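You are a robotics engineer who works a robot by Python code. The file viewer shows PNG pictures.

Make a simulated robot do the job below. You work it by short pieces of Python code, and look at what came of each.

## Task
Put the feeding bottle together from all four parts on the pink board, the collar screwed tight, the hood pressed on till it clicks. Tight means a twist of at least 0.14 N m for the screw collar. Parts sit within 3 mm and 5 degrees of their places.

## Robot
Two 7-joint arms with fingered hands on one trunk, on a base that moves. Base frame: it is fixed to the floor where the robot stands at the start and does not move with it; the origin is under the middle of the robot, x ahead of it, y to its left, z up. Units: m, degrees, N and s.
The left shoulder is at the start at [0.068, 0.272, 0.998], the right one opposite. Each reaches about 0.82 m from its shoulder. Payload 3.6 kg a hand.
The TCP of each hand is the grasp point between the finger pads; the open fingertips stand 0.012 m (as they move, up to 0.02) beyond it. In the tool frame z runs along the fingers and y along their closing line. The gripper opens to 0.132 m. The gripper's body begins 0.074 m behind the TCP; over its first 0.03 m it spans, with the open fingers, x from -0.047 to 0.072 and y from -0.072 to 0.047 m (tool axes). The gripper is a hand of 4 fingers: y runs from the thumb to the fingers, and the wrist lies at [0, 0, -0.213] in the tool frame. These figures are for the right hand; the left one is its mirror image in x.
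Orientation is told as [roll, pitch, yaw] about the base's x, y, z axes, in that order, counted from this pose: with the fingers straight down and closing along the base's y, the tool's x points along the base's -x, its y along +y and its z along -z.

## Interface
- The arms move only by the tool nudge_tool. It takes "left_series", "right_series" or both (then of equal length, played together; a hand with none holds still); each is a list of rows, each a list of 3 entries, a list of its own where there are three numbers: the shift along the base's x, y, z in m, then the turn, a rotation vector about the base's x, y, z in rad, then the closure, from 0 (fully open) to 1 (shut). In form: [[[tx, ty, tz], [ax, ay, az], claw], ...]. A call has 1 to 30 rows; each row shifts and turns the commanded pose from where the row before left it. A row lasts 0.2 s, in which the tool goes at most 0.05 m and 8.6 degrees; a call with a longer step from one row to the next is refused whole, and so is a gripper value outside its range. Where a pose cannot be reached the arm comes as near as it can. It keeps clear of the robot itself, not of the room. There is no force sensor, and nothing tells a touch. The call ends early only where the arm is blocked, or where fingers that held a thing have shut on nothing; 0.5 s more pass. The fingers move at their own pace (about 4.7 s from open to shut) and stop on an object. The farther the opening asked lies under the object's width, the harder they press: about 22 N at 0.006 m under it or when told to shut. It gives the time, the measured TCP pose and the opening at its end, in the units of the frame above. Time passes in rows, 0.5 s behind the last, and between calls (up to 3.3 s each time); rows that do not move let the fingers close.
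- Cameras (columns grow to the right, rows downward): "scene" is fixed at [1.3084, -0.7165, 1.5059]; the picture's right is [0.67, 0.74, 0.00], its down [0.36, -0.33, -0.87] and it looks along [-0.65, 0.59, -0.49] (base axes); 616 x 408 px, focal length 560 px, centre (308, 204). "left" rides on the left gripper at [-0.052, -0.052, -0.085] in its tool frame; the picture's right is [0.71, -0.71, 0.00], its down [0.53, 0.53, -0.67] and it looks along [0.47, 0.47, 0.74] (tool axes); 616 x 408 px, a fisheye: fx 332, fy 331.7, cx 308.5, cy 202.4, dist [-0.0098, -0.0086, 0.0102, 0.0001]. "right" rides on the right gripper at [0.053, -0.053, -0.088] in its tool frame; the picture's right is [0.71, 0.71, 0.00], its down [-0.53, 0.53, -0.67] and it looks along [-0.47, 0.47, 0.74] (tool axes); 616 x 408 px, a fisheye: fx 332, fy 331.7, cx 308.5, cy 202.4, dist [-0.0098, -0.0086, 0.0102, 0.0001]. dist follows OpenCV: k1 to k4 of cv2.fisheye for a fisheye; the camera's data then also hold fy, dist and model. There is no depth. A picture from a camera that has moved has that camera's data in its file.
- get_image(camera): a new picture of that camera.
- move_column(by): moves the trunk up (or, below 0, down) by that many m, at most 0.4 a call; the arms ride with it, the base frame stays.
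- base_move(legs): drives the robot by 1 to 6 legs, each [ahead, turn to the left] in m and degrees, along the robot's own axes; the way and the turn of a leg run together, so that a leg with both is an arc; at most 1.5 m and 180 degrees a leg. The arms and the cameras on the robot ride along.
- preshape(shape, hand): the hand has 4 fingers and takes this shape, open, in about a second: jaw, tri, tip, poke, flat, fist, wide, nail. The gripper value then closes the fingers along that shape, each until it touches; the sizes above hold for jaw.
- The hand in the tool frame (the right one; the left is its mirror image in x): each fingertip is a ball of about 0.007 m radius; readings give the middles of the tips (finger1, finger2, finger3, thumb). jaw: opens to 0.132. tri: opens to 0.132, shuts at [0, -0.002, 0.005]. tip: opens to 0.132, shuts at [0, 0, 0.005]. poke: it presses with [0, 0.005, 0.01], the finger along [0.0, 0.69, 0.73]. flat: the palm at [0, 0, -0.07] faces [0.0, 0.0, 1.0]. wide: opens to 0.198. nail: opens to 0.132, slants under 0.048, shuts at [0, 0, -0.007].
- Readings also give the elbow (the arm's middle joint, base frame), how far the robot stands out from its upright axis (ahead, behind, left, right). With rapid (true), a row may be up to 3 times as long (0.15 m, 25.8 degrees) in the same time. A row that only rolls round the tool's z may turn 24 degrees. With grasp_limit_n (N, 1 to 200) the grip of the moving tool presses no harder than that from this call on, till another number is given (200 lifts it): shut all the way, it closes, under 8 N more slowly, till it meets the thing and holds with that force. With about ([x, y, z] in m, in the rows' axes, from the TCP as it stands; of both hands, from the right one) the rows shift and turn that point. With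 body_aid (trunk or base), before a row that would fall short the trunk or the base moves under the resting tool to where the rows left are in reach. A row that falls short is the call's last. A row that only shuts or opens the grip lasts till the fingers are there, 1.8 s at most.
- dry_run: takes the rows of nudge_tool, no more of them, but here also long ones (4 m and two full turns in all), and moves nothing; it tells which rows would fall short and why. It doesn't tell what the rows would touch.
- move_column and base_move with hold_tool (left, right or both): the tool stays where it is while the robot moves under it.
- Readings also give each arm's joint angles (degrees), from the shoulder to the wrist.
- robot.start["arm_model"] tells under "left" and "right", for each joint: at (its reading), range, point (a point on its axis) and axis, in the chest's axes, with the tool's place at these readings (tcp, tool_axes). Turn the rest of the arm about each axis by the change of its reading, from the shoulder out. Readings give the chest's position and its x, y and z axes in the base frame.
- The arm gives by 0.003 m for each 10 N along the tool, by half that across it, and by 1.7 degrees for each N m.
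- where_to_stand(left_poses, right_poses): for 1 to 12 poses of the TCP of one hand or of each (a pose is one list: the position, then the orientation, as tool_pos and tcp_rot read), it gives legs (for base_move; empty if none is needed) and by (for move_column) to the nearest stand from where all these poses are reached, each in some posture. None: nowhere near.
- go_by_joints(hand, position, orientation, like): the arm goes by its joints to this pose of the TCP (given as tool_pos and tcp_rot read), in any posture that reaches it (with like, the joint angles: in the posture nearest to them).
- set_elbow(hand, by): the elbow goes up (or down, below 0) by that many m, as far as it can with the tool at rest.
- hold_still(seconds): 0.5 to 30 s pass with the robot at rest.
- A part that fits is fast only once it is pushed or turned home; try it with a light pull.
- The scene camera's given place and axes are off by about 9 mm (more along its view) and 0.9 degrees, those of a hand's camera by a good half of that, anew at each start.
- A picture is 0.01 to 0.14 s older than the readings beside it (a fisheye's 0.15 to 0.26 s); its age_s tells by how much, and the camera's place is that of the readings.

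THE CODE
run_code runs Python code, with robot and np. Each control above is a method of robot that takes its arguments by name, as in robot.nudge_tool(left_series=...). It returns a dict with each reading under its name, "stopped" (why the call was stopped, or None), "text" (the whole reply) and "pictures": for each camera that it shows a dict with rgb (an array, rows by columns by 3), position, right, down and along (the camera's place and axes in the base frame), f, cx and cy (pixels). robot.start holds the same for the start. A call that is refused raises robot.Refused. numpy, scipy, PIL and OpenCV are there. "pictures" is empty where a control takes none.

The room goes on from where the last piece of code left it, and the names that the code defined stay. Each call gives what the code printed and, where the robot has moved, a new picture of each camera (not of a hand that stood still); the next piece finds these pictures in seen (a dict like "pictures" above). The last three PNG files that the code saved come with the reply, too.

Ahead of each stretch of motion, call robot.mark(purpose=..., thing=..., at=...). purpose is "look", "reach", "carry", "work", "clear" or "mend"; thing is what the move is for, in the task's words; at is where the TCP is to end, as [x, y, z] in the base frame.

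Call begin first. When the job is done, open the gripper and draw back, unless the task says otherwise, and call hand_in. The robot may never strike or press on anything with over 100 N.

Request:
begin()

```text
The code runs in /workdir/runs/start0.
clock: 0.0
left_tool_pos: [0.4568, 0.2264, 1.1204]
left_tcp_rot: [0.0, 0.0, 0.0]
left_width: 0.132
left_shape: jaw
left_fingertips: [[-0.0731, 0.0, 0.0046], [0.0004, 0.0732, 0.0041], [0.0728, -0.0004, 0.0048], [0.0002, -0.0735, 0.0048]]
left_joint angles: [134.8, 60.0, -83.2, 73.3, -55.4, 115.2, -41.0]
left_elbow: [0.2749, 0.4041, 1.1958]
right_tool_pos: [0.5175, -0.2605, 1.065]
right_tcp_rot: [0.0, 0.1, 0.0]
right_width: 0.132
right_shape: jaw
right_fingertips: [[0.0722, 0.0007, 0.0054], [-0.0001, 0.0723, 0.0048], [-0.0719, -0.0003, 0.0049], [0.0007, -0.0728, 0.0053]]
right_joint angles: [120.6, 58.6, -73.2, 68.3, 111.4, -115.2, -48.3]
right_elbow: [0.3077, -0.41, 1.1453]
trunk travel left (down, up): [-0.246, 0.429]
robot x, y, heading: [0.0011, 0.0027, -0.1]
stands out: [0.598, 0.25, 0.473, 0.476]
chest position: [0.0303, -0.0001, 0.9695]
chest axes: [[0.9899, 0.0, -0.1416], [0.0, 1.0, 0.0], [0.1416, 0.0, 0.9899]]
at 0 s; pictures: scene, right, left
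```

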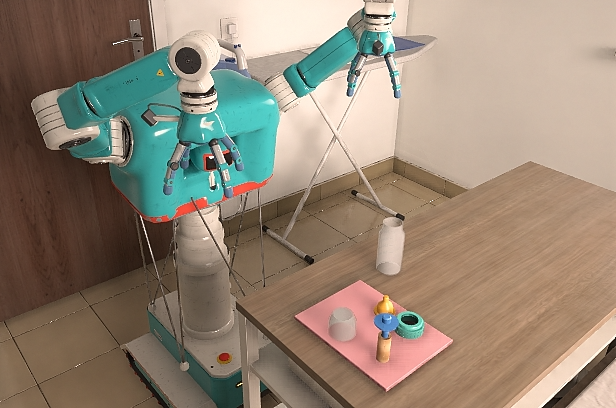

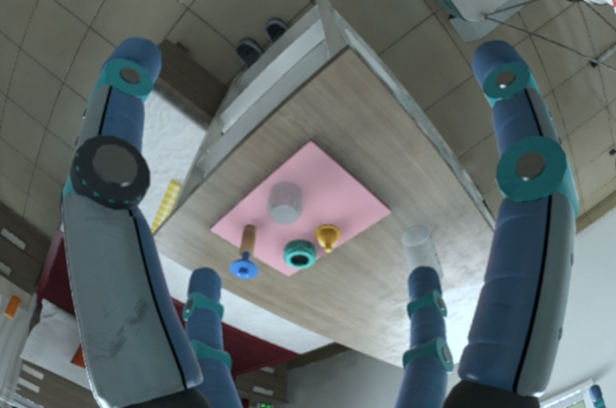

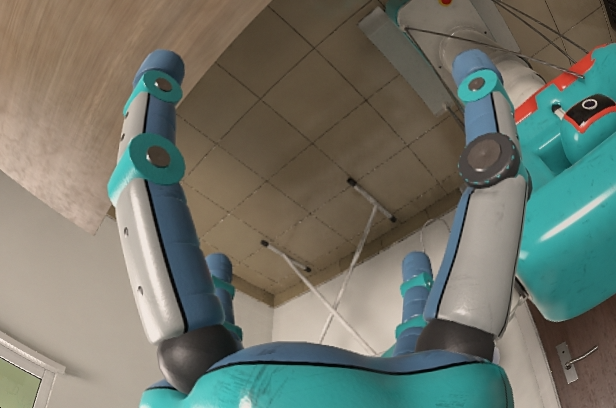

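```python
from PIL import Image
import cv2
S=robot.start
print(S.keys())
for k,p in S['pictures'].items():
    print(k,{a:(b if a!='rgb' else b.shape) for a,b in p.items()})
print(S['arm_model'])
def crop(p,box,name,s=5):
    im=Image.fromarray(np.asarray(p['rgb']).astype(np.uint8)).crop(box)
    im=im.resize((im.width*s,im.height*s),Image.BICUBIC); im.save(name)
crop(S['pictures']['scene'],(285,205,465,400),'a.png',5)
crop(S['pictures']['right'],(200,130,460,300),'b.png',4)
```

```text
dict_keys(['stopped', 'text', 'clock', 'left_tool_pos', 'left_tcp_rot', 'left_width', 'left_shape', 'left_fingertips', 'left_joint angles', 'left_elbow', 'right_tool_pos', 'right_tcp_rot', 'right_width', 'right_shape', 'right_fingertips', 'right_joint angles', 'right_elbow', 'trunk travel left (down, up)', 'robot x, y, heading', 'stands out', 'chest position', 'chest axes', 'pictures', 'arm_model'])
scene {'position': array([ 1.3084, -0.7165,  1.5059]), 'right': array([0.6719, 0.7406, 0.    ]), 'down': array([ 0.3605, -0.3271, -0.8735]), 'along': array([-0.6469,  0.5869, -0.4868]), 'f': 560.5, 'cx': 308.0, 'cy': 204.0, 'age_s': 0.052, 'rgb': (408, 616, 3)}
right {'position': array([ 0.4652, -0.3142,  1.1528]), 'right': array([-7.075e-01,  7.067e-01,  3.000e-04]), 'down': array([0.5263, 0.5267, 0.6675]), 'along': array([ 0.4716,  0.4724, -0.7446]), 'f': 332.0, 'cx': 308.5, 'cy': 202.4, 'fy': 331.7, 'dist': array([-0.0098, -0.0086,  0.0102,  0.0001]), 'model': 'fisheye', 'age_s': 0.168, 'rgb': (408, 616, 3)}
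left {'position': array([0.5104, 0.1749, 1.2048]), 'right': array([-0.7059, -0.7084, -0.0011]), 'down': array([-0.5268,  0.5238,  0.6694]), 'along': array([-0.4736,  0.4731, -0.7429]), 'f': 332.0, 'cx': 308.5, 'cy': 202.4, 'fy': 331.7, 'dist': array([-0.0098, -0.0086,  0.0102,  0.0001]), 'model': 'fisheye', 'age_s': 0.195, 'rgb': (408, 616, 3)}
{'left': {'at': [134.77, 60.04, -83.15, 73.35, -55.41, 115.23, -41.01], 'range': [[-66.0, 170.0], [-23.0, 147.0], [-147.0, 147.0], [2.0, 144.0], [-164.0, 164.0], [-115.0, 115.0], [-172.0, 172.0]], 'point': [[0.0188, 0.2146, 0.0014], [0.033, 0.2725, 0.0341], [0.0816, 0.319, 0.0992], [0.2067, 0.4025, 0.2602], [0.2665, 0.3607, 0.3236], [0.3698, 0.2271, 0.4227], [0.3776, 0.2271, 0.3683]], 'axis': [[0.0003, -0.9553, -0.2955], [-0.705, -0.2098, 0.6775], [-0.5197, -0.4972, -0.6948], [0.7575, 0.1079, -0.6439], [-0.5275, 0.6823, -0.5062], [0.7467, 0.6565, 0.1068], [-0.1417, 0.0001, 0.9899]], 'slides': [False, False, False, False, False, False, False], 'tcp': [0.4, 0.2271, 0.212], 'tool_axes': [[-0.9899, -0.0004, -0.1417], [-0.0003, 1.0, -0.0002], [0.1417, -0.0001, -0.9899]]}, 'right': {'at': [120.62, 58.62, -73.23, 68.32, 111.38, -115.22, -48.29], 'range': [[-66.0, 170.0], [-23.0, 147.0], [-147.0, 147.0], [2.0, 144.0], [-164.0, 164.0], [-115.0, 115.0], [-172.0, 172.0]], 'point': [[0.0188, -0.2146, 0.0014], [0.036, -0.2736, 0.0304], [0.0964, -0.3222, 0.0829], [0.2488, -0.4107, 0.2152], [0.318, -0.3785, 0.2744], [0.4371, -0.2606, 0.3758], [0.4448, -0.2606, 0.3213]], 'axis': [[-0.0003, -0.9553, 0.2955], [0.5102, -0.2543, -0.8216], [0.6447, -0.5193, 0.561], [-0.6527, 0.0081, 0.7576], [0.608, 0.6023, 0.5173], [0.6589, -0.7463, 0.0945], [0.1417, -0.0003, -0.9899]], 'slides': [False, False, False, False, False, False, False], 'tcp': [0.4672, -0.2606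, 0.165], 'tool_axes': [[-0.9899, -0.0004, -0.1417], [-0.0004, 1.0, -0.0004], [0.1417, -0.0003, -0.9899]]}}
at 0 s; pictures: a.png, b.png
```

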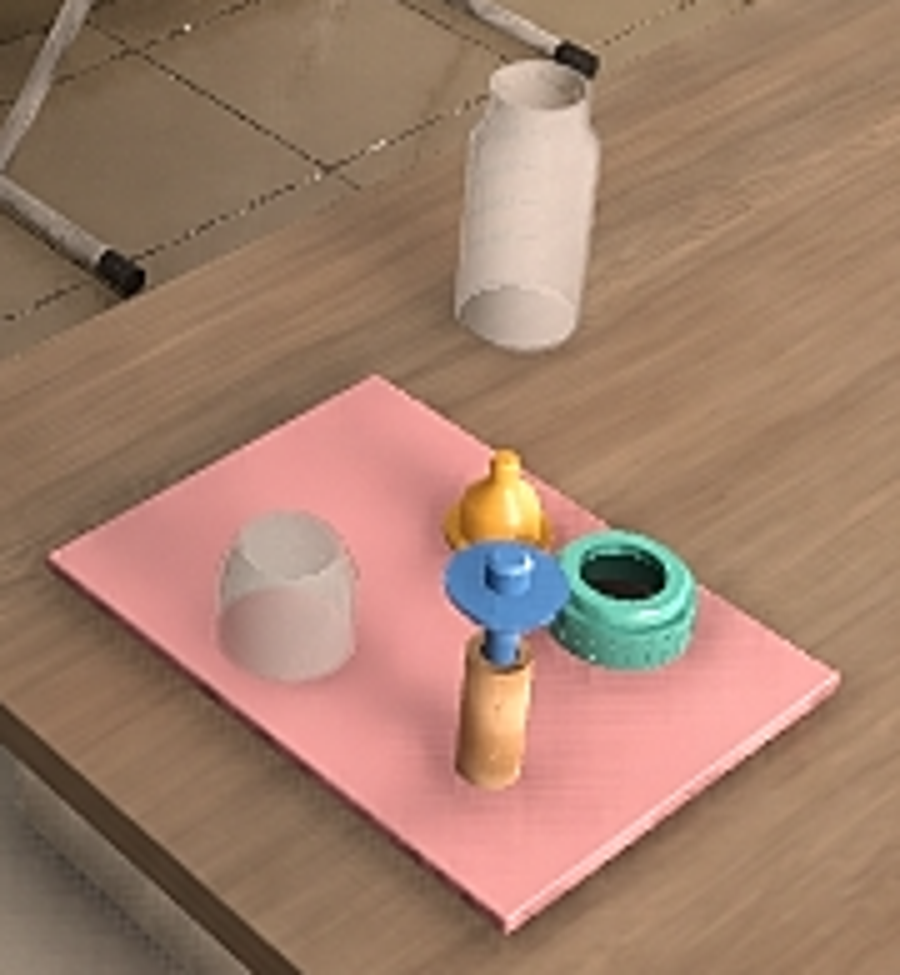

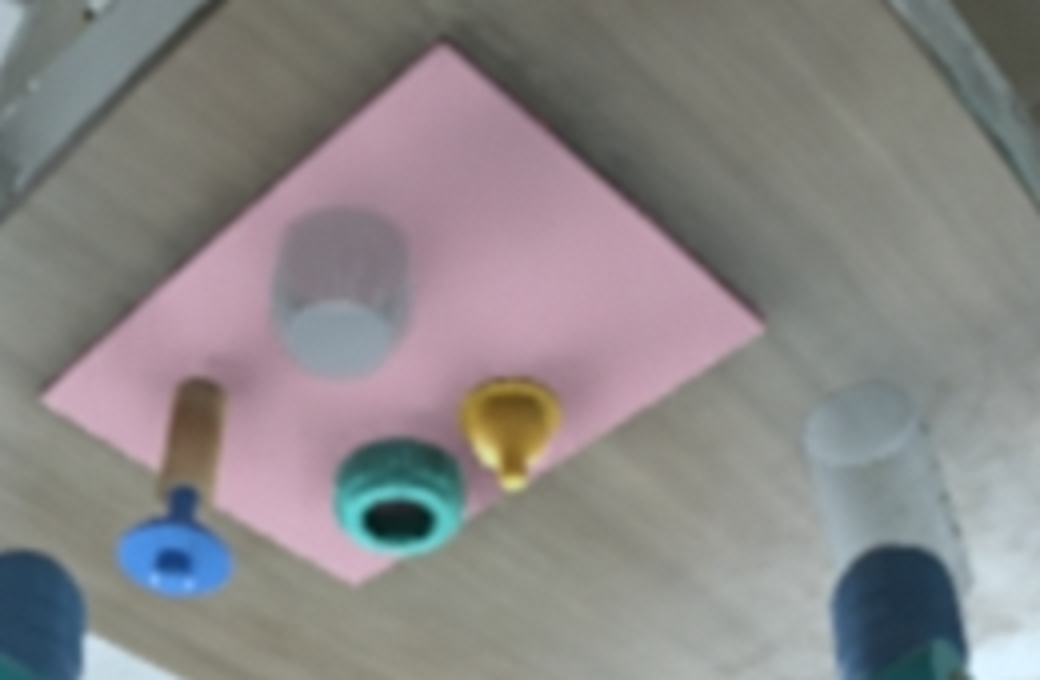

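```python
from scipy.spatial.transform import Rotation as Rot
from scipy.optimize import least_squares
np.set_printoptions(precision=4,suppress=True,linewidth=160)
def camR(p): return np.array([p['right'],p['down'],p['along']],float).T
def ray(p,u,v):
    if p.get('model')=='fisheye':
        K=np.array([[p['f'],0,p['cx']],[0,p['fy'],p['cy']],[0,0,1.]])
        x=(u-p['cx'])/p['f'];y=(v-p['cy'])/p['fy'];rd=np.hypot(x,y);k=p['dist'];t=rd
        for i in range(30):
            t=t-(t*(1+k[0]*t**2+k[1]*t**4+k[2]*t**6+k[3]*t**8)-rd)/(1+3*k[0]*t**2+5*k[1]*t**4+7*k[2]*t**6+9*k[3]*t**8)
        d=np.array([x/rd*np.sin(t),y/rd*np.sin(t),np.cos(t)])
    else:
        d=np.array([(u-p['cx'])/p['f'],(v-p['cy'])/p['f'],1.])
    d=camR(p)@d
    return np.array(p['position'],float),d/np.linalg.norm(d)
def proj(p,X):
    X=np.atleast_2d(X); c=(X-p['position'])@camR(p)
    if p.get('model')=='fisheye':
        r=np.hypot(c[:,0],c[:,1]);t=np.arctan2(r,c[:,2]);k=p['dist']
        td=t*(1+k[0]*t**2+k[1]*t**4+k[2]*t**6+k[3]*t**8)
        return np.c_[p['cx']+p['f']*td*c[:,0]/r,p['cy']+p['fy']*td*c[:,1]/r]
    return np.c_[p['cx']+p['f']*c[:,0]/c[:,2],p['cy']+p['f']*c[:,1]/c[:,2]]
def tri(*obs):
    A=np.zeros((3,3));b=np.zeros(3);rs=[ray(*o) for o in obs]
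    for o,d in rs:
        M=np.eye(3)-np.outer(d,d);A+=M;b+=M@o
    X=np.linalg.solve(A,b)
    return X,[round(float(np.linalg.norm(np.cross(X-o,d))),4) for o,d in rs]
def onz(p,u,v,z):
    o,d=ray(p,u,v);return o+d*(z-o[2])/d[2]
def grab(cam,n=6):
    ps=[robot.get_image(camera=cam)['pictures'][cam] for i in range(n)]
    p=dict(ps[-1]);p['rgb']=np.mean([np.asarray(q['rgb'],float) for q in ps],0)
    return p
from PIL import ImageDraw
def crop(p,box,name,s=5,pts=None,grid=10,gain=None):
    a=np.asarray(p['rgb'],float)[box[1]:box[3],box[0]:box[2]]
    if gain:
        lo,hi=np.percentile(a,[0.5,99.5]);a=(a-lo)/(hi-lo)*255
    im=Image.fromarray(np.clip(a,0,255).astype(np.uint8))
    im=im.resize((im.width*s,im.height*s),Image.BICUBIC)
    d=ImageDraw.Draw(im)
    if grid:
        for u in range(-(-box[0]//grid)*grid,box[2],grid):
            x=(u-box[0]+.5)*s;d.line([x,0,x,8],fill='red');d.text((x+2,8),str(u),fill='red')
        for v in range(-(-box[1]//grid)*grid,box[3],grid):
            y=(v-box[1]+.5)*s;d.line([0,y,8,y],fill='red');d.text((10,y-5),str(v),fill='red')
    if pts is not None:
        for u,v in proj(p,pts):
            x=(u-box[0]+.5)*s;y=(v-box[1]+.5)*s;d.ellipse([x-1,y-1,x+1,y+1],fill='red')
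    im.save(name)
sc0=grab('scene');r0=grab('right')
print(robot.get_image(camera='scene')['text'])
A=lambda x,y:(sc0,285+x/5-.5,205+y/5-.5)
B=lambda x,y:(r0,200+x/4-.5,130+y/4-.5)
for n,a,b in [('c1',(49,557),(443,40)),('c2',(376,375),(766,326)),('c3',(839,675),(356,585)),('c4',(508,925),(41,401)),('teat tip',(506,455),(513,485)),('vent knob',(508,560),(173,578)),('collar top',(623,572),(398,520)),('hood top',(290,543),(338,338)),('bottle bot',(519,318),(862,424)),('stand bot',(489,768),(200,395))]:
    print(n,*tri(A(*a),B(*b)))
crop(sc0,(360,285,435,370),'a.png',12)
crop(sc0,(360,208,420,283),'b.png',12)
crop(sc0,(315,298,370,350),'c.png',14)
```

```text
taken
c1 [ 0.6337 -0.1419  0.7516] [0.0001, 0.0001]
c2 [0.6346 0.0531 0.7481] [0.0025, 0.0025]
c3 [0.8882 0.0472 0.7515] [0.0062, 0.0062]
c4 [ 0.887  -0.146   0.7539] [0.0054, 0.0054]
teat tip [0.7457 0.0099 0.7927] [0.0039, 0.0039]
vent knob [ 0.8318 -0.0943  0.8519] [0.0039, 0.0039]
collar top [0.8117 0.0055 0.7765] [0.0044, 0.0044]
hood top [ 0.7308 -0.1009  0.7981] [0.002, 0.002]
bottle bot [0.641  0.1453 0.7405] [0.0043, 0.0043]
stand bot [ 0.8325 -0.0953  0.7532] [0.0039, 0.0039]
at 0 s; pictures: a.png, b.png, c.png
```

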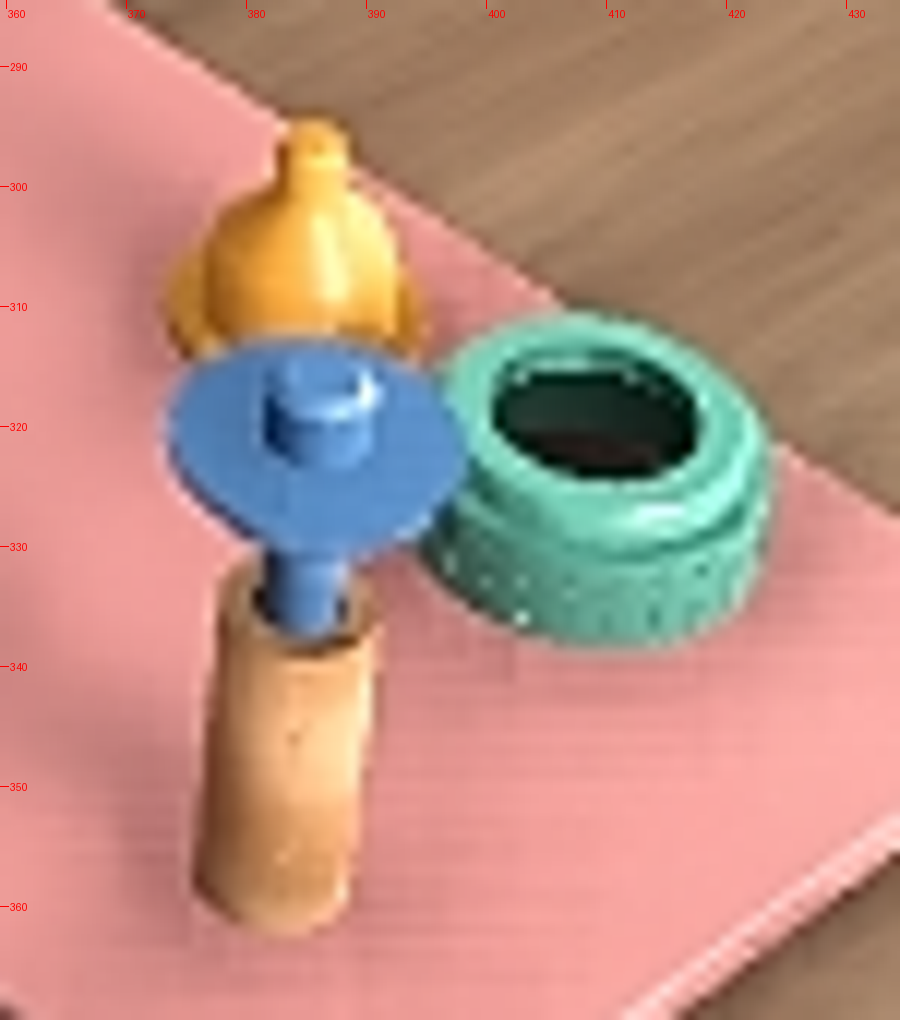

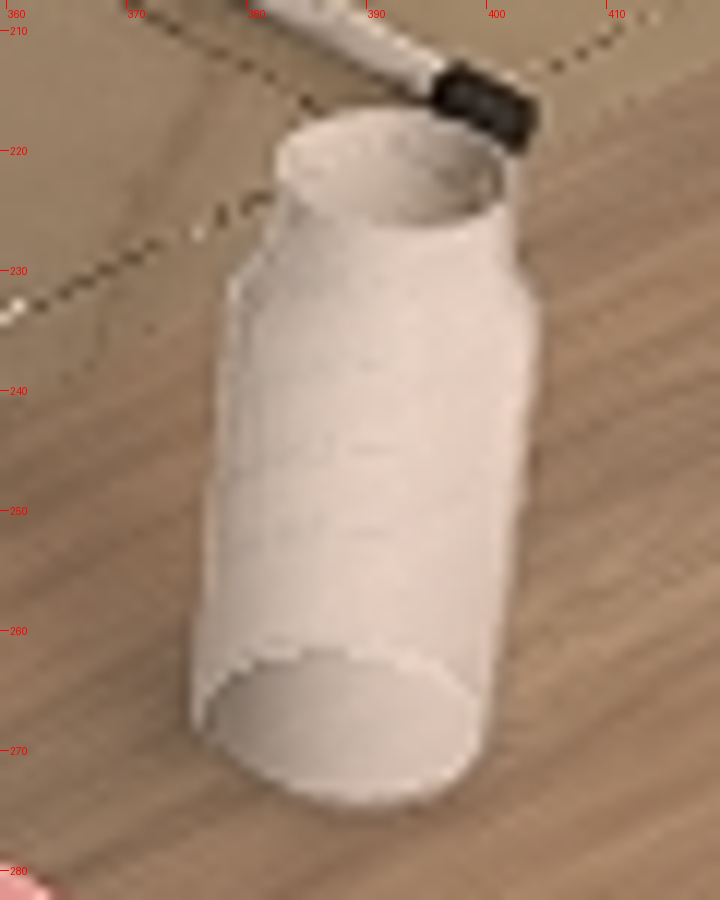

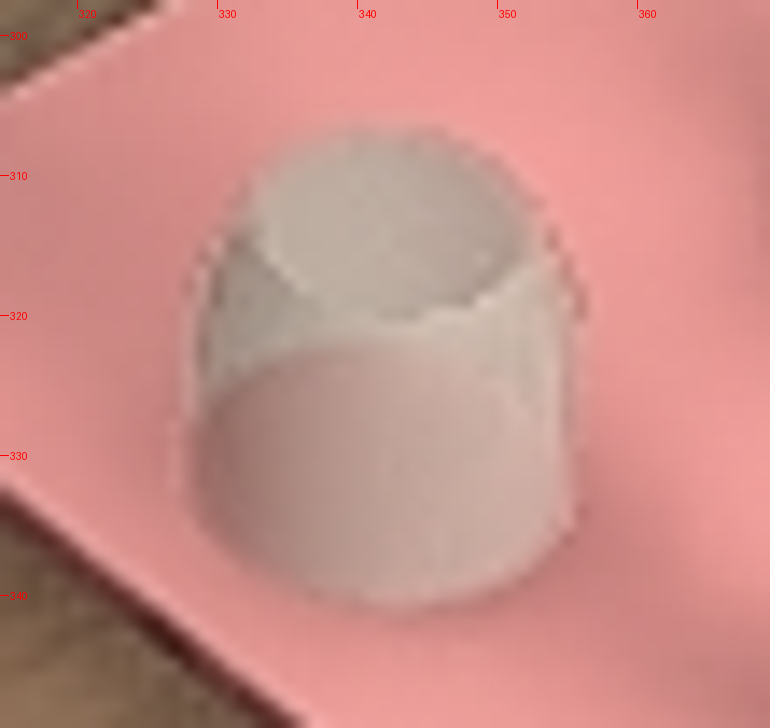

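```python
crop(sc0,(110,270,350,408),'a.png',4,grid=20)
crop(sc0,(125,30,275,215),'b.png',5,grid=20)
crop(r0,(130,0,616,260),'c.png',2,grid=20)
print('table corner',tri((sc0,236.5,301),(r0,349,46)))
for uv in [(236.5,301),(530,161),(345,402),(615,192)]: print(uv,onz(sc0,*uv,0.745))
print('bottle top',[onz(sc0,392.3,221.3,z) for z in (0.85,0.855,0.86)], onz(sc0,388,268,0.745))
R0=np.diag([-1.,1,-1])
def rpy2R(r): return Rot.from_euler('xyz',r,degrees=True).as_matrix()@R0
def R2rpy(R): return Rot.from_matrix(R@R0.T).as_euler('xyz',degrees=True)
def sideR(az,tilt,roll):
    a,t=np.radians([az,tilt]);z=np.array([np.cos(a)*np.cos(t),np.sin(a)*np.cos(t),-np.sin(t)])
    y=np.array([-np.sin(a),np.cos(a),0]);x=np.cross(y,z)
    return np.c_[x,y,z]@Rot.from_euler('z',roll,degrees=True).as_matrix()
RP=[[0.832,-0.094,0.85,0,0,0],[0.832,-0.094,0.95,0,0,0],[0.746,0.01,0.78,0,0,0],[0.812,0.005,0.765,0,0,0],[0.731,-0.101,0.78,0,0,0],[0.641,0.145,0.86,0,0,0],[0.641,0.145,0.98,0,0,0]]
print(robot.where_to_stand(right_poses=RP)['text'])
for az in (-30,-60,-90):
  for roll in (-45,45):
    R=sideR(az,10,roll)
    print(az,roll,'cam',R@[-.052,-.052,-.085],robot.where_to_stand(right_poses=RP,left_poses=[[0.641,0.145,0.795]+list(R2rpy(R))])['text'])
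```

```text
table corner (array([ 0.5067, -0.1993,  0.7429]), [0.0037, 0.0037])
(236.5, 301) [ 0.509  -0.1967  0.745 ]
(530, 161) [0.5681 0.9245 0.745 ]
(345, 402) [ 0.8538 -0.2188  0.745 ]
(615, 192) [0.8425 0.9083 0.745 ]
bottle top [array([0.6257, 0.1621, 0.85  ]), array([0.6309, 0.1554, 0.855 ]), array([0.6362, 0.1487, 0.86  ])] [0.647  0.1335 0.745 ]
legs: [[0.0, 26.6], [0.1677, 0.0], [0.0, 3.4]]
by: 0.0
-30 -45 cam [-0.0614  0.0355  0.0872] legs: [[0.0, 26.6], [0.1677, 0.0], [0.0, 3.4]]
by: 0.0
-30 45 cam [-0.1093 -0.0218  0.0148] legs: [[0.0, 26.6], [0.1677, 0.0], [0.0, 3.4]]
by: 0.0
-60 -45 cam [-0.0355  0.0614  0.0872] legs: [[0.0, 26.6], [0.1677, 0.0], [0.0, 3.4]]
by: -0.1
-60 45 cam [-0.1055  0.0357  0.0148] legs: [[0.0, 26.6], [0.1677, 0.0], [0.0, 3.4]]
by: -0.1
-90 -45 cam [0.     0.0709 0.0872] legs: [[0.0, 33.7], [0.2704, 0.0], [0.0, -33.7]]
by: 0.0
-90 45 cam [-0.0735  0.0837  0.0148] legs: [[0.0, 33.7], [0.2704, 0.0], [0.0, -33.7]]
by: 0.0
at 0 s; pictures: scene, a.png, b.png, c.png
```

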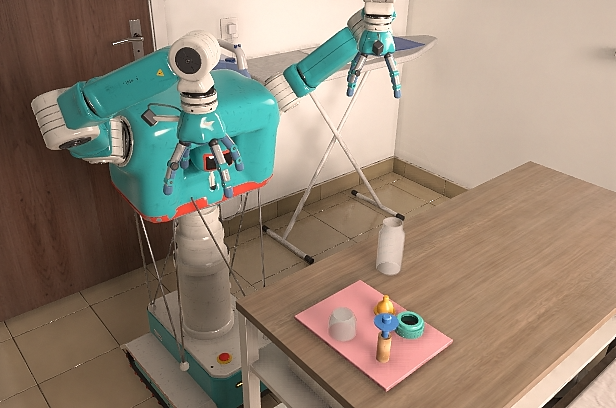

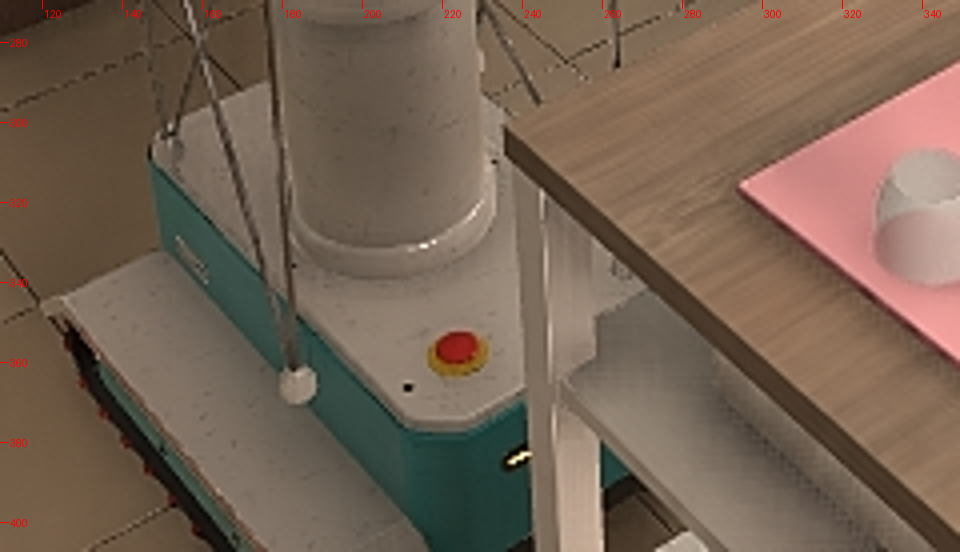

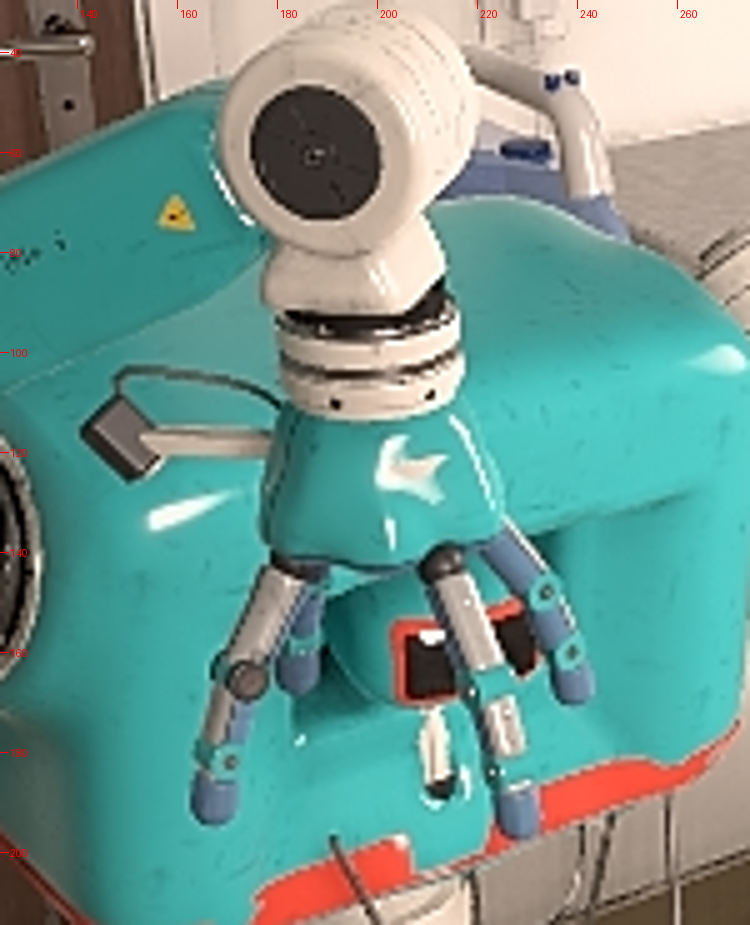

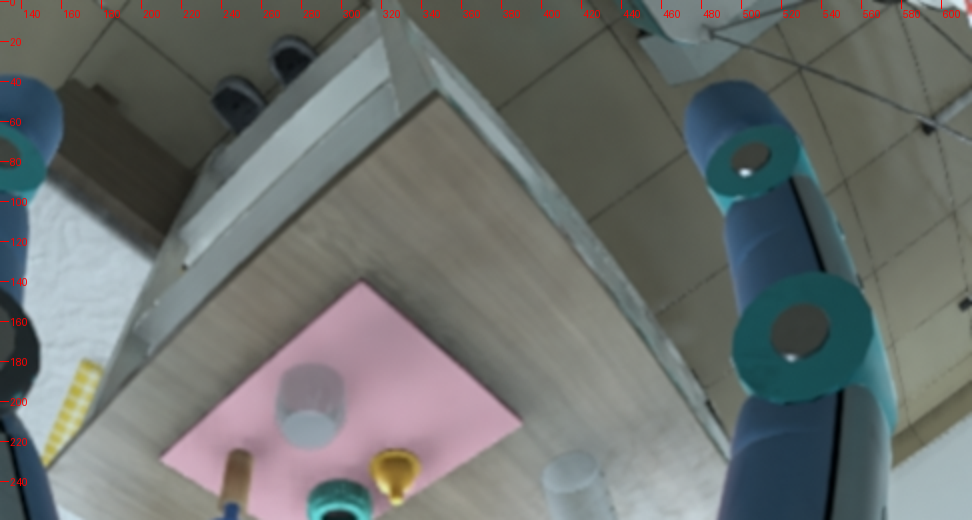

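```python
AM=S['arm_model']
def fk(h,q,full=False):
    m=AM[h];R=np.eye(3);t=np.zeros(3);pts=[]
    for i in range(7):
        a=np.array(m['axis'][i]);p=np.array(m['point'][i])
        pts.append(R@p+t)
        Ri=cv2.Rodrigues(a/np.linalg.norm(a)*np.radians(q[i]-m['at'][i]))[0]
        t=t+R@(p-Ri@p);R=R@Ri
    P=R@np.array(m['tcp'])+t;RR=R@np.array(m['tool_axes']).T
    return (P,RR,np.array(pts)) if full else (P,RR)
C0=np.array(S['chest position']);CR0=np.array(S['chest axes']).T
def chest(bx,by,h,dz=0):
    Rz=Rot.from_euler('z',h,degrees=True).as_matrix();return Rz@C0+[bx,by,dz],Rz@CR0
def ik(h,P,R,ch,q0,w=0.02):
    rg=np.array(AM[h]['range']);c,cr=ch;Pl=cr.T@(P-c);Rl=cr.T@R;mid=rg.mean(1);hw=(rg[:,1]-rg[:,0])/2
    def f(q):
        p,r=fk(h,q);return np.r_[(p-Pl)*10,cv2.Rodrigues(r@Rl.T)[0].ravel()*2,w*((q-mid)/hw)**3]
    s=least_squares(f,np.clip(q0,rg[:,0]+.5,rg[:,1]-.5),bounds=(rg[:,0],rg[:,1]),max_nfev=60)
    p,r,pts=fk(h,s.x,True)
    return s.x.round(0),round(np.linalg.norm(p-Pl),4),round(np.degrees(np.linalg.norm(s.fun[3:6])/2),1),(cr@pts[3]+c).round(2)
print(CR0@fk('right',S['right_joint angles'])[0]+C0)
print('base pts',onz(r0,466,41,0.15),onz(sc0,121,297,0.15),tri((sc0,224,356),(S['pictures']['left'],446,2)))
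for b in [(0.22,0,0),(0.2,0.03,15),(0.18,0.035,22),(0.15,0.075,30)]:
    print(b);ch=chest(*b)
    for p in RP: print('  ',p[:3],*ik('right',np.array(p[:3]),R0,ch,np.array(S['right_joint angles'])))
    for az in (-20,-45,-70):
        for tilt in (0,15): print('  L',az,tilt,*ik('left',np.array([0.641,0.145,0.795]),sideR(az,tilt,-45),ch,np.array([30,40,-30,90,0,0,0.])))
```

```text
[ 0.5162 -0.2605  1.0666]
base pts [0.2553 0.1874 0.15  ] [-0.4328 -0.1036  0.15  ] (array([ 0.1717, -0.0418,  0.2433]), [0.0027, 0.0027])
(0.22, 0, 0)
   [0.832, -0.094, 0.85] [108.  26. -84.  46. 105. -91. -48.] 0.0 0.0 [ 0.6  -0.27  1.05]
   [0.832, -0.094, 0.95] [ 118.   22.  -84.   30.  109. -102.  -56.] 0.0 0.0 [ 0.58 -0.23  1.09]
   [0.746, 0.01, 0.78] [105.  20. -85.  65. 102. -82. -25.] 0.0 0.0 [ 0.6  -0.24  1.02]
   [0.812, 0.005, 0.765] [102.   8. -80.  34.  96. -87. -44.] 0.0 0.0 [ 0.59 -0.18  0.99]
   [0.731, -0.101, 0.78] [103.  41. -87.  88. 101. -79. -23.] 0.0 0.0 [ 0.59 -0.35  1.04]
   [0.641, 0.145, 0.86] [120.   4. -81.  59. 110. -88. -11.] 0.0 0.0 [ 0.56 -0.13  1.07]
   [0.641, 0.145, 0.98] [ 132.    3.  -76.   43.  118. -100.  -19.] 0.0 0.0 [ 0.52 -0.11  1.13]
  L -20 0 [  41.   57.  -76.  143.  -48.  -73. -135.] 0.0 0.0 [0.44 0.51 0.82]
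  L -20 15 [ 117.   27. -147.  144.  -10. -105.  -68.] 0.0174 2.3 [0.59 0.27 1.08]
  L -45 0 [  37.   73.  -66.  137.  -60.  -33. -110.] 0.0 0.0 [0.4  0.56 0.88]
  L -45 15 [  5.  17.  -4. 141.  47. -62. 118.] 0.0 0.0 [0.29 0.37 0.67]
  L -70 0 [  9.  28.  -3. 121. 101. -54.  78.] 0.0 0.0 [0.31 0.42 0.69]
  L -70 15 [ 15.  43.  -9. 126.  90. -52.  98.] 0.0 0.0 [0.35 0.48 0.74]
(0.2, 0.03, 15)
   [0.832, -0.094, 0.85] [104.  59. -88.  75. 107. -87. -38.] 0.0 0.0 [ 0.63 -0.3   1.07]
   [0.832, -0.094, 0.95] [116.  57. -92.  66. 114. -96. -43.] 0.0 0.0 [ 0.62 -0.28  1.12]
   [0.746, 0.01, 0.78] [101.  49. -87.  90. 101. -79. -14.] 0.0 0.0 [ 0.65 -0.26  1.04]
   [0.812, 0.005, 0.765] [ 97.  44. -86.  71. 100. -81. -28.] 0.0 0.0 [ 0.65 -0.23  1.02]
   [0.731, -0.101, 0.78] [ 96.  69. -86. 106.  99. -78. -19.] 0.0 0.0 [ 0.61 -0.36  1.05]
   [0.641, 0.145, 0.86] [115.  31. -84.  86. 110. -84.   3.] 0.0 0.0 [ 0.63 -0.14  1.09]
   [0.641, 0.145, 0.98] [127.  32. -82.  75. 121. -95.  -4.] 0.0 0.0 [ 0.6  -0.14  1.16]
  L -20 0 [  68.   39.  -90.  127.  -37.  -71. -125.] 0.0 0.0 [0.42 0.5  0.86]
  L -20 15 [ 16.  -2. -32. 129.  -1. -61. 138.] 0.0 0.0 [0.25 0.3  0.66]
  L -45 0 [  66.   51.  -85.  121.  -55.  -31. -105.] 0.0 0.0 [0.38 0.55 0.88]
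  L -45 15 [ 25.  12. -23. 124.  43. -58. 120.] 0.0 0.0 [0.28 0.39 0.68]
  L -70 0 [ 31.  21. -22. 102. 101. -52.  75.] 0.0 0.0 [0.31 0.43 0.71]
  L -70 15 [ 39.  28. -28. 107.  88. -54.  94.] 0.0 0.0 [0.34 0.47 0.74]
(0.18, 0.035, 22)
   [0.832, -0.094, 0.85] [102.  70. -88.  80. 106. -87. -38.] 0.0 0.0 [ 0.63 -0.3   1.07]
   [0.832, -0.094, 0.95] [116.  69. -93.  71. 113. -97. -42.] 0.0 0.0 [ 0.62 -0.29  1.12]
   [0.746, 0.01, 0.78] [ 98.  60. -87.  96. 100. -79. -14.] 0.0 0.0 [ 0.65 -0.26  1.04]
   [0.812, 0.005, 0.765] [ 94.  55. -85.  78. 100. -81. -27.] 0.0 0.0 [ 0.66 -0.24  1.02]
   [0.731, -0.101, 0.78] [ 91.  80. -84. 110.  99. -79. -19.] 0.0 0.0 [ 0.61 -0.36  1.05]
   [0.641, 0.145, 0.86] [113.  42. -86.  94. 110. -83.   5.] 0.0 0.0 [ 0.64 -0.14  1.1 ]
   [0.641, 0.145, 0.98] [126.  42. -85.  83. 121. -94.  -1.] 0.0 0.0 [ 0.61 -0.14  1.16]
  L -20 0 [  76.   31.  -93.  116.  -34.  -64. -120.] 0.0 0.0 [0.38 0.49 0.88]
  L -20 15 [ 24.  -4. -35. 119.   2. -58. 140.] 0.0 0.0 [0.24 0.31 0.68]
  L -45 0 [ 70.  40. -83. 109. -58. -23. -99.] 0.0 0.0 [0.34 0.53 0.87]
  L -45 15 [ 35.  11. -30. 112.  47. -52. 120.] 0.0 0.0 [0.27 0.4  0.7 ]
  L -70 0 [ 41.  14. -28.  89. 105. -53.  69.] 0.0 0.0 [0.3  0.42 0.73]
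  L -70 15 [ 50.  22. -36.  94.  95. -52.  87.] 0.0 0.0 [0.32 0.46 0.77]
(0.15, 0.075, 30)
   [0.832, -0.094, 0.85] [ 96.  86. -85.  83. 105. -88. -44.] 0.0 0.0 [ 0.61 -0.28  1.07]
   [0.832, -0.094, 0.95] [114.  85. -94.  74. 110. -99. -47.] 0.0 0.0 [ 0.61 -0.27  1.11]
   [0.746, 0.01, 0.78] [ 91.  79. -84. 103.  99. -79. -18.] 0.0 0.0 [ 0.63 -0.25  1.04]
   [0.812, 0.005, 0.765] [ 88.  73. -83.  85.  99. -80. -30.] 0.0 0.0 [ 0.65 -0.23  1.02]
   [0.731, -0.101, 0.78] [ 76.  97. -73. 113.  99. -78. -28.] 0.0 0.0 [ 0.57 -0.34  1.05]
   [0.641, 0.145, 0.86] [110.  61. -87. 106. 109. -83.   6.] 0.0 0.0 [ 0.64 -0.14  1.1 ]
   [0.641, 0.145, 0.98] [125.  61. -87.  96. 121. -94.  -0.] 0.0 0.0 [ 0.62 -0.14  1.16]
  L -20 0 [  83.   15.  -94.   99.  -31.  -57. -115.] 0.0 0.0 [0.35 0.47 0.89]
  L -20 15 [ 36. -10. -43. 101.   1. -52. 147.] 0.0 0.0 [0.23 0.34 0.71]
  L -45 0 [ 48.   9. -49.  91.  67. -18. 106.] 0.0 0.0 [0.25 0.45 0.74]
  L -45 15 [ 50.   6. -43.  95.  50. -41. 123.] 0.0 0.0 [0.27 0.44 0.75]
  L -70 0 [ 55.   3. -37.  67. 113. -52.  58.] 0.0 0.0 [0.29 0.43 0.77]
  L -70 15 [ 64.   9. -45.  73. 103. -49.  77.] 0.0 0.0 [0.31 0.46 0.81]
at 0 s; pictures: none, as the robot has not moved
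```

```python
l0=grab('left')
for z in (0.1,0.12,0.14,0.16):
    print(z,onz(sc0,121,346,z),onz(r0,466,41,z),[onz(l0,u,v,z) for u,v in [(358,25),(378,7),(435,118)]])
crop(l0,(250,0,616,200),'a.png',3,grid=20)
print('leg',onz(r0,316,3,0),onz(r0,332,12,0))
```

```text
0.1 [-0.2397 -0.2063  0.1   ] [0.2448 0.2124 0.1   ] [array([0.2445, 0.2137, 0.1   ]), array([0.2485, 0.122 , 0.1   ]), array([-0.2274,  0.2201,  0.1   ])]
0.12 [-0.2177 -0.2136  0.12  ] [0.249  0.2024 0.12  ] [array([0.2493, 0.213 , 0.12  ]), array([0.2532, 0.1229, 0.12  ]), array([-0.2141,  0.2193,  0.12  ])]
0.14 [-0.1957 -0.2209  0.14  ] [0.2532 0.1924 0.14  ] [array([0.2541, 0.2123, 0.14  ]), array([0.2579, 0.1239, 0.14  ]), array([-0.2007,  0.2184,  0.14  ])]
0.16 [-0.1737 -0.2281  0.16  ] [0.2574 0.1824 0.16  ] [array([0.2589, 0.2116, 0.16  ]), array([0.2627, 0.1249, 0.16  ]), array([-0.1874,  0.2176,  0.16  ])]
leg [ 0.5516 -0.1923  0.    ] [ 0.5357 -0.1322  0.    ]
at 0 s; pictures: a.png
```

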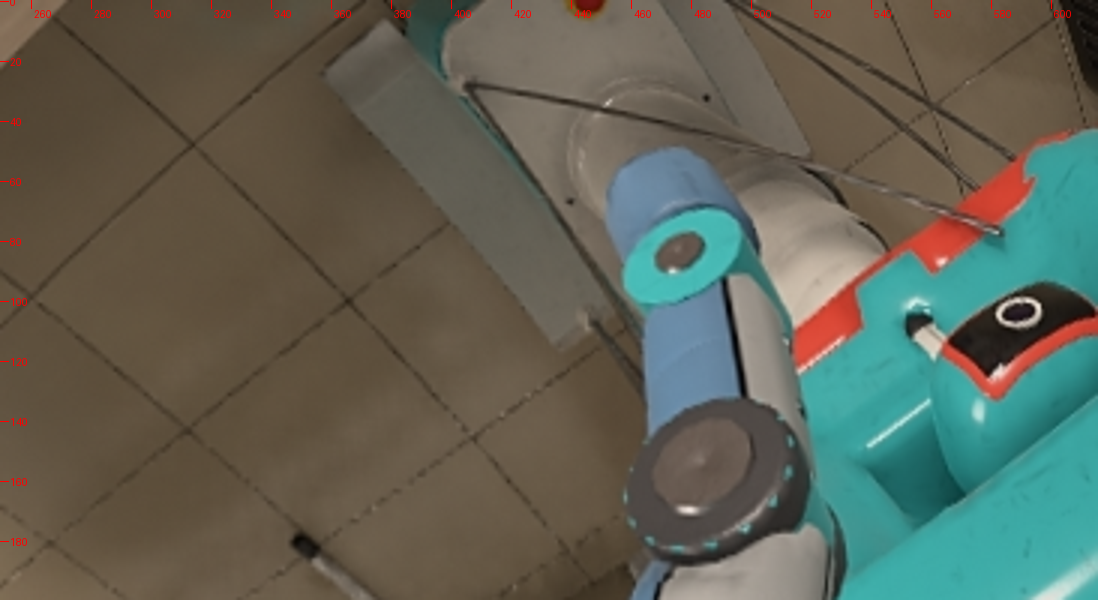

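```python
robot.mark(purpose='reach',thing='the feeding bottle and its parts on the pink board',at=[0.749,-0.071,1.065])
r=robot.base_move(legs=[[0.18,17]])
print(r['text'])
cur=r
sc1=grab('scene');r1=grab('right');l1=grab('left')
st1=r
crop(r1,(140,0,480,260),'a.png',3,grid=20)
```

```text
clock: 2.1
left_tool_pos: [0.551, 0.366, 1.1194]
left_tcp_rot: [0.0, 0.1, 16.8]
left_width: 0.132
left_shape: jaw
left_fingertips: [[-0.0731, 0.0, 0.0046], [0.0004, 0.0732, 0.0041], [0.0728, -0.0004, 0.0048], [0.0002, -0.0735, 0.0048]]
left_joint angles: [134.7, 60.0, -83.1, 73.4, -55.4, 115.2, -40.9]
left_elbow: [0.3241, 0.4815, 1.1962]
right_tool_pos: [0.7487, -0.0836, 1.065]
right_tcp_rot: [0.1, 0.1, 16.9]
right_width: 0.132
right_shape: jaw
right_fingertips: [[0.0722, 0.0007, 0.0054], [-0.0001, 0.0723, 0.0048], [-0.0719, -0.0003, 0.0049], [0.0007, -0.0728, 0.0053]]
right_joint angles: [120.6, 58.6, -73.2, 68.3, 111.4, -115.3, -48.3]
right_elbow: [0.5894, -0.2888, 1.1483]
trunk travel left (down, up): [-0.246, 0.429]
robot x, y, heading: [0.1763, 0.0162, 16.8]
stands out: [0.598, 0.26, 0.473, 0.476]
chest position: [0.207, 0.0243, 0.9692]
chest axes: [[0.9479, 0.2854, -0.1416], [-0.2883, 0.9575, -0.0002], [0.1355, 0.041, 0.9899]]
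at 2 s; pictures: scene, right, left, a.png
```

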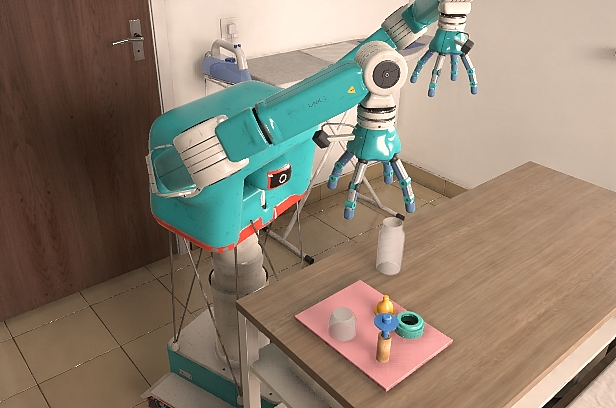

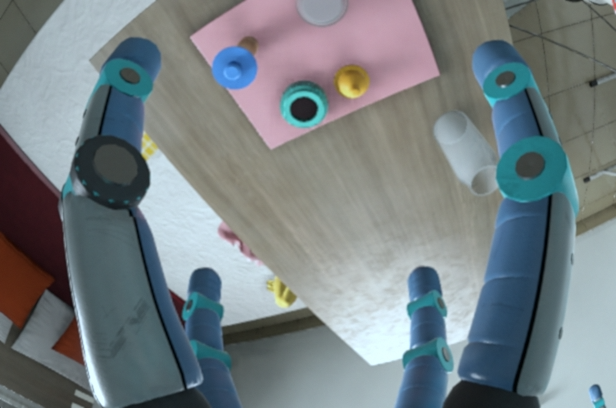

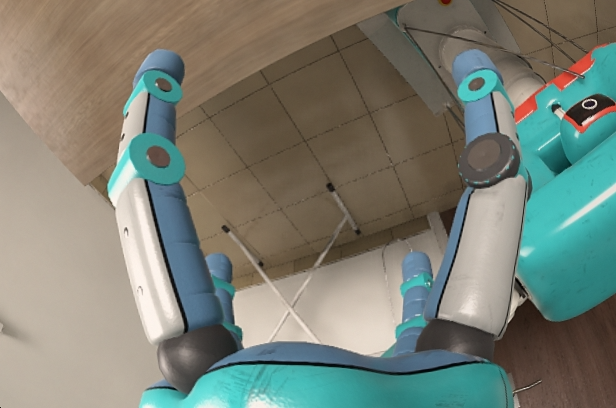

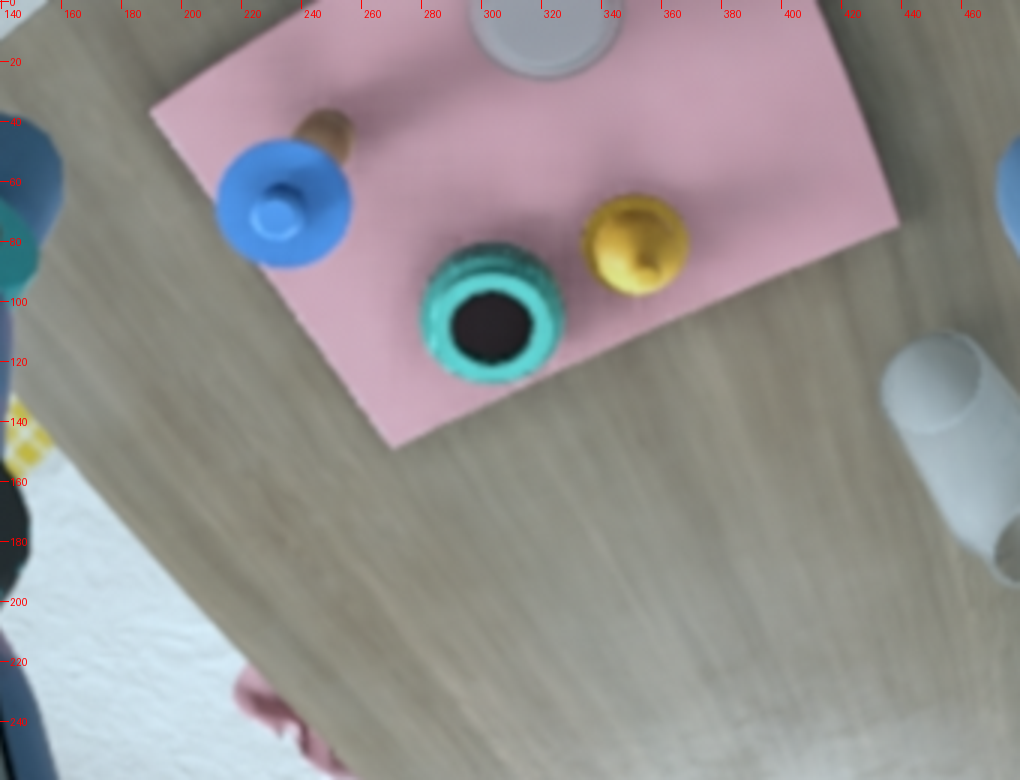

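```python
def tool(st,h): return np.array(st[h+'_tool_pos'],float),rpy2R(st[h+'_tcp_rot'])
def tips(st,h):
    P,R=tool(st,h);return np.array(st[h+'_fingertips'])@R.T+P
for st,p in ((S,r0),(st1,r1)):
    P,R=tool(st,'right');print(R.T@(p['position']-P),'\n',(R.T@camR(p)).T)
crop(r1,(425,100,515,205),'a.png',9)
crop(sc1,(315,50,490,230),'b.png',5,pts=np.r_[tips(st1,'right'),tips(st1,'left')])
crop(r1,(0,0,616,408),'c.png',2,pts=tips(st1,'right'),grid=50)
```

```text
[ 0.0525 -0.0537 -0.0877] 
 [[ 0.7075  0.7067  0.0009]
 [-0.5251  0.5267 -0.6684]
 [-0.4729  0.4724  0.7438]]
[ 0.0531 -0.0542 -0.0877] 
 [[ 0.7045  0.7097  0.0021]
 [-0.5282  0.5262 -0.6664]
 [-0.474   0.4684  0.7457]]
at 2 s; pictures: a.png, b.png, c.png
```

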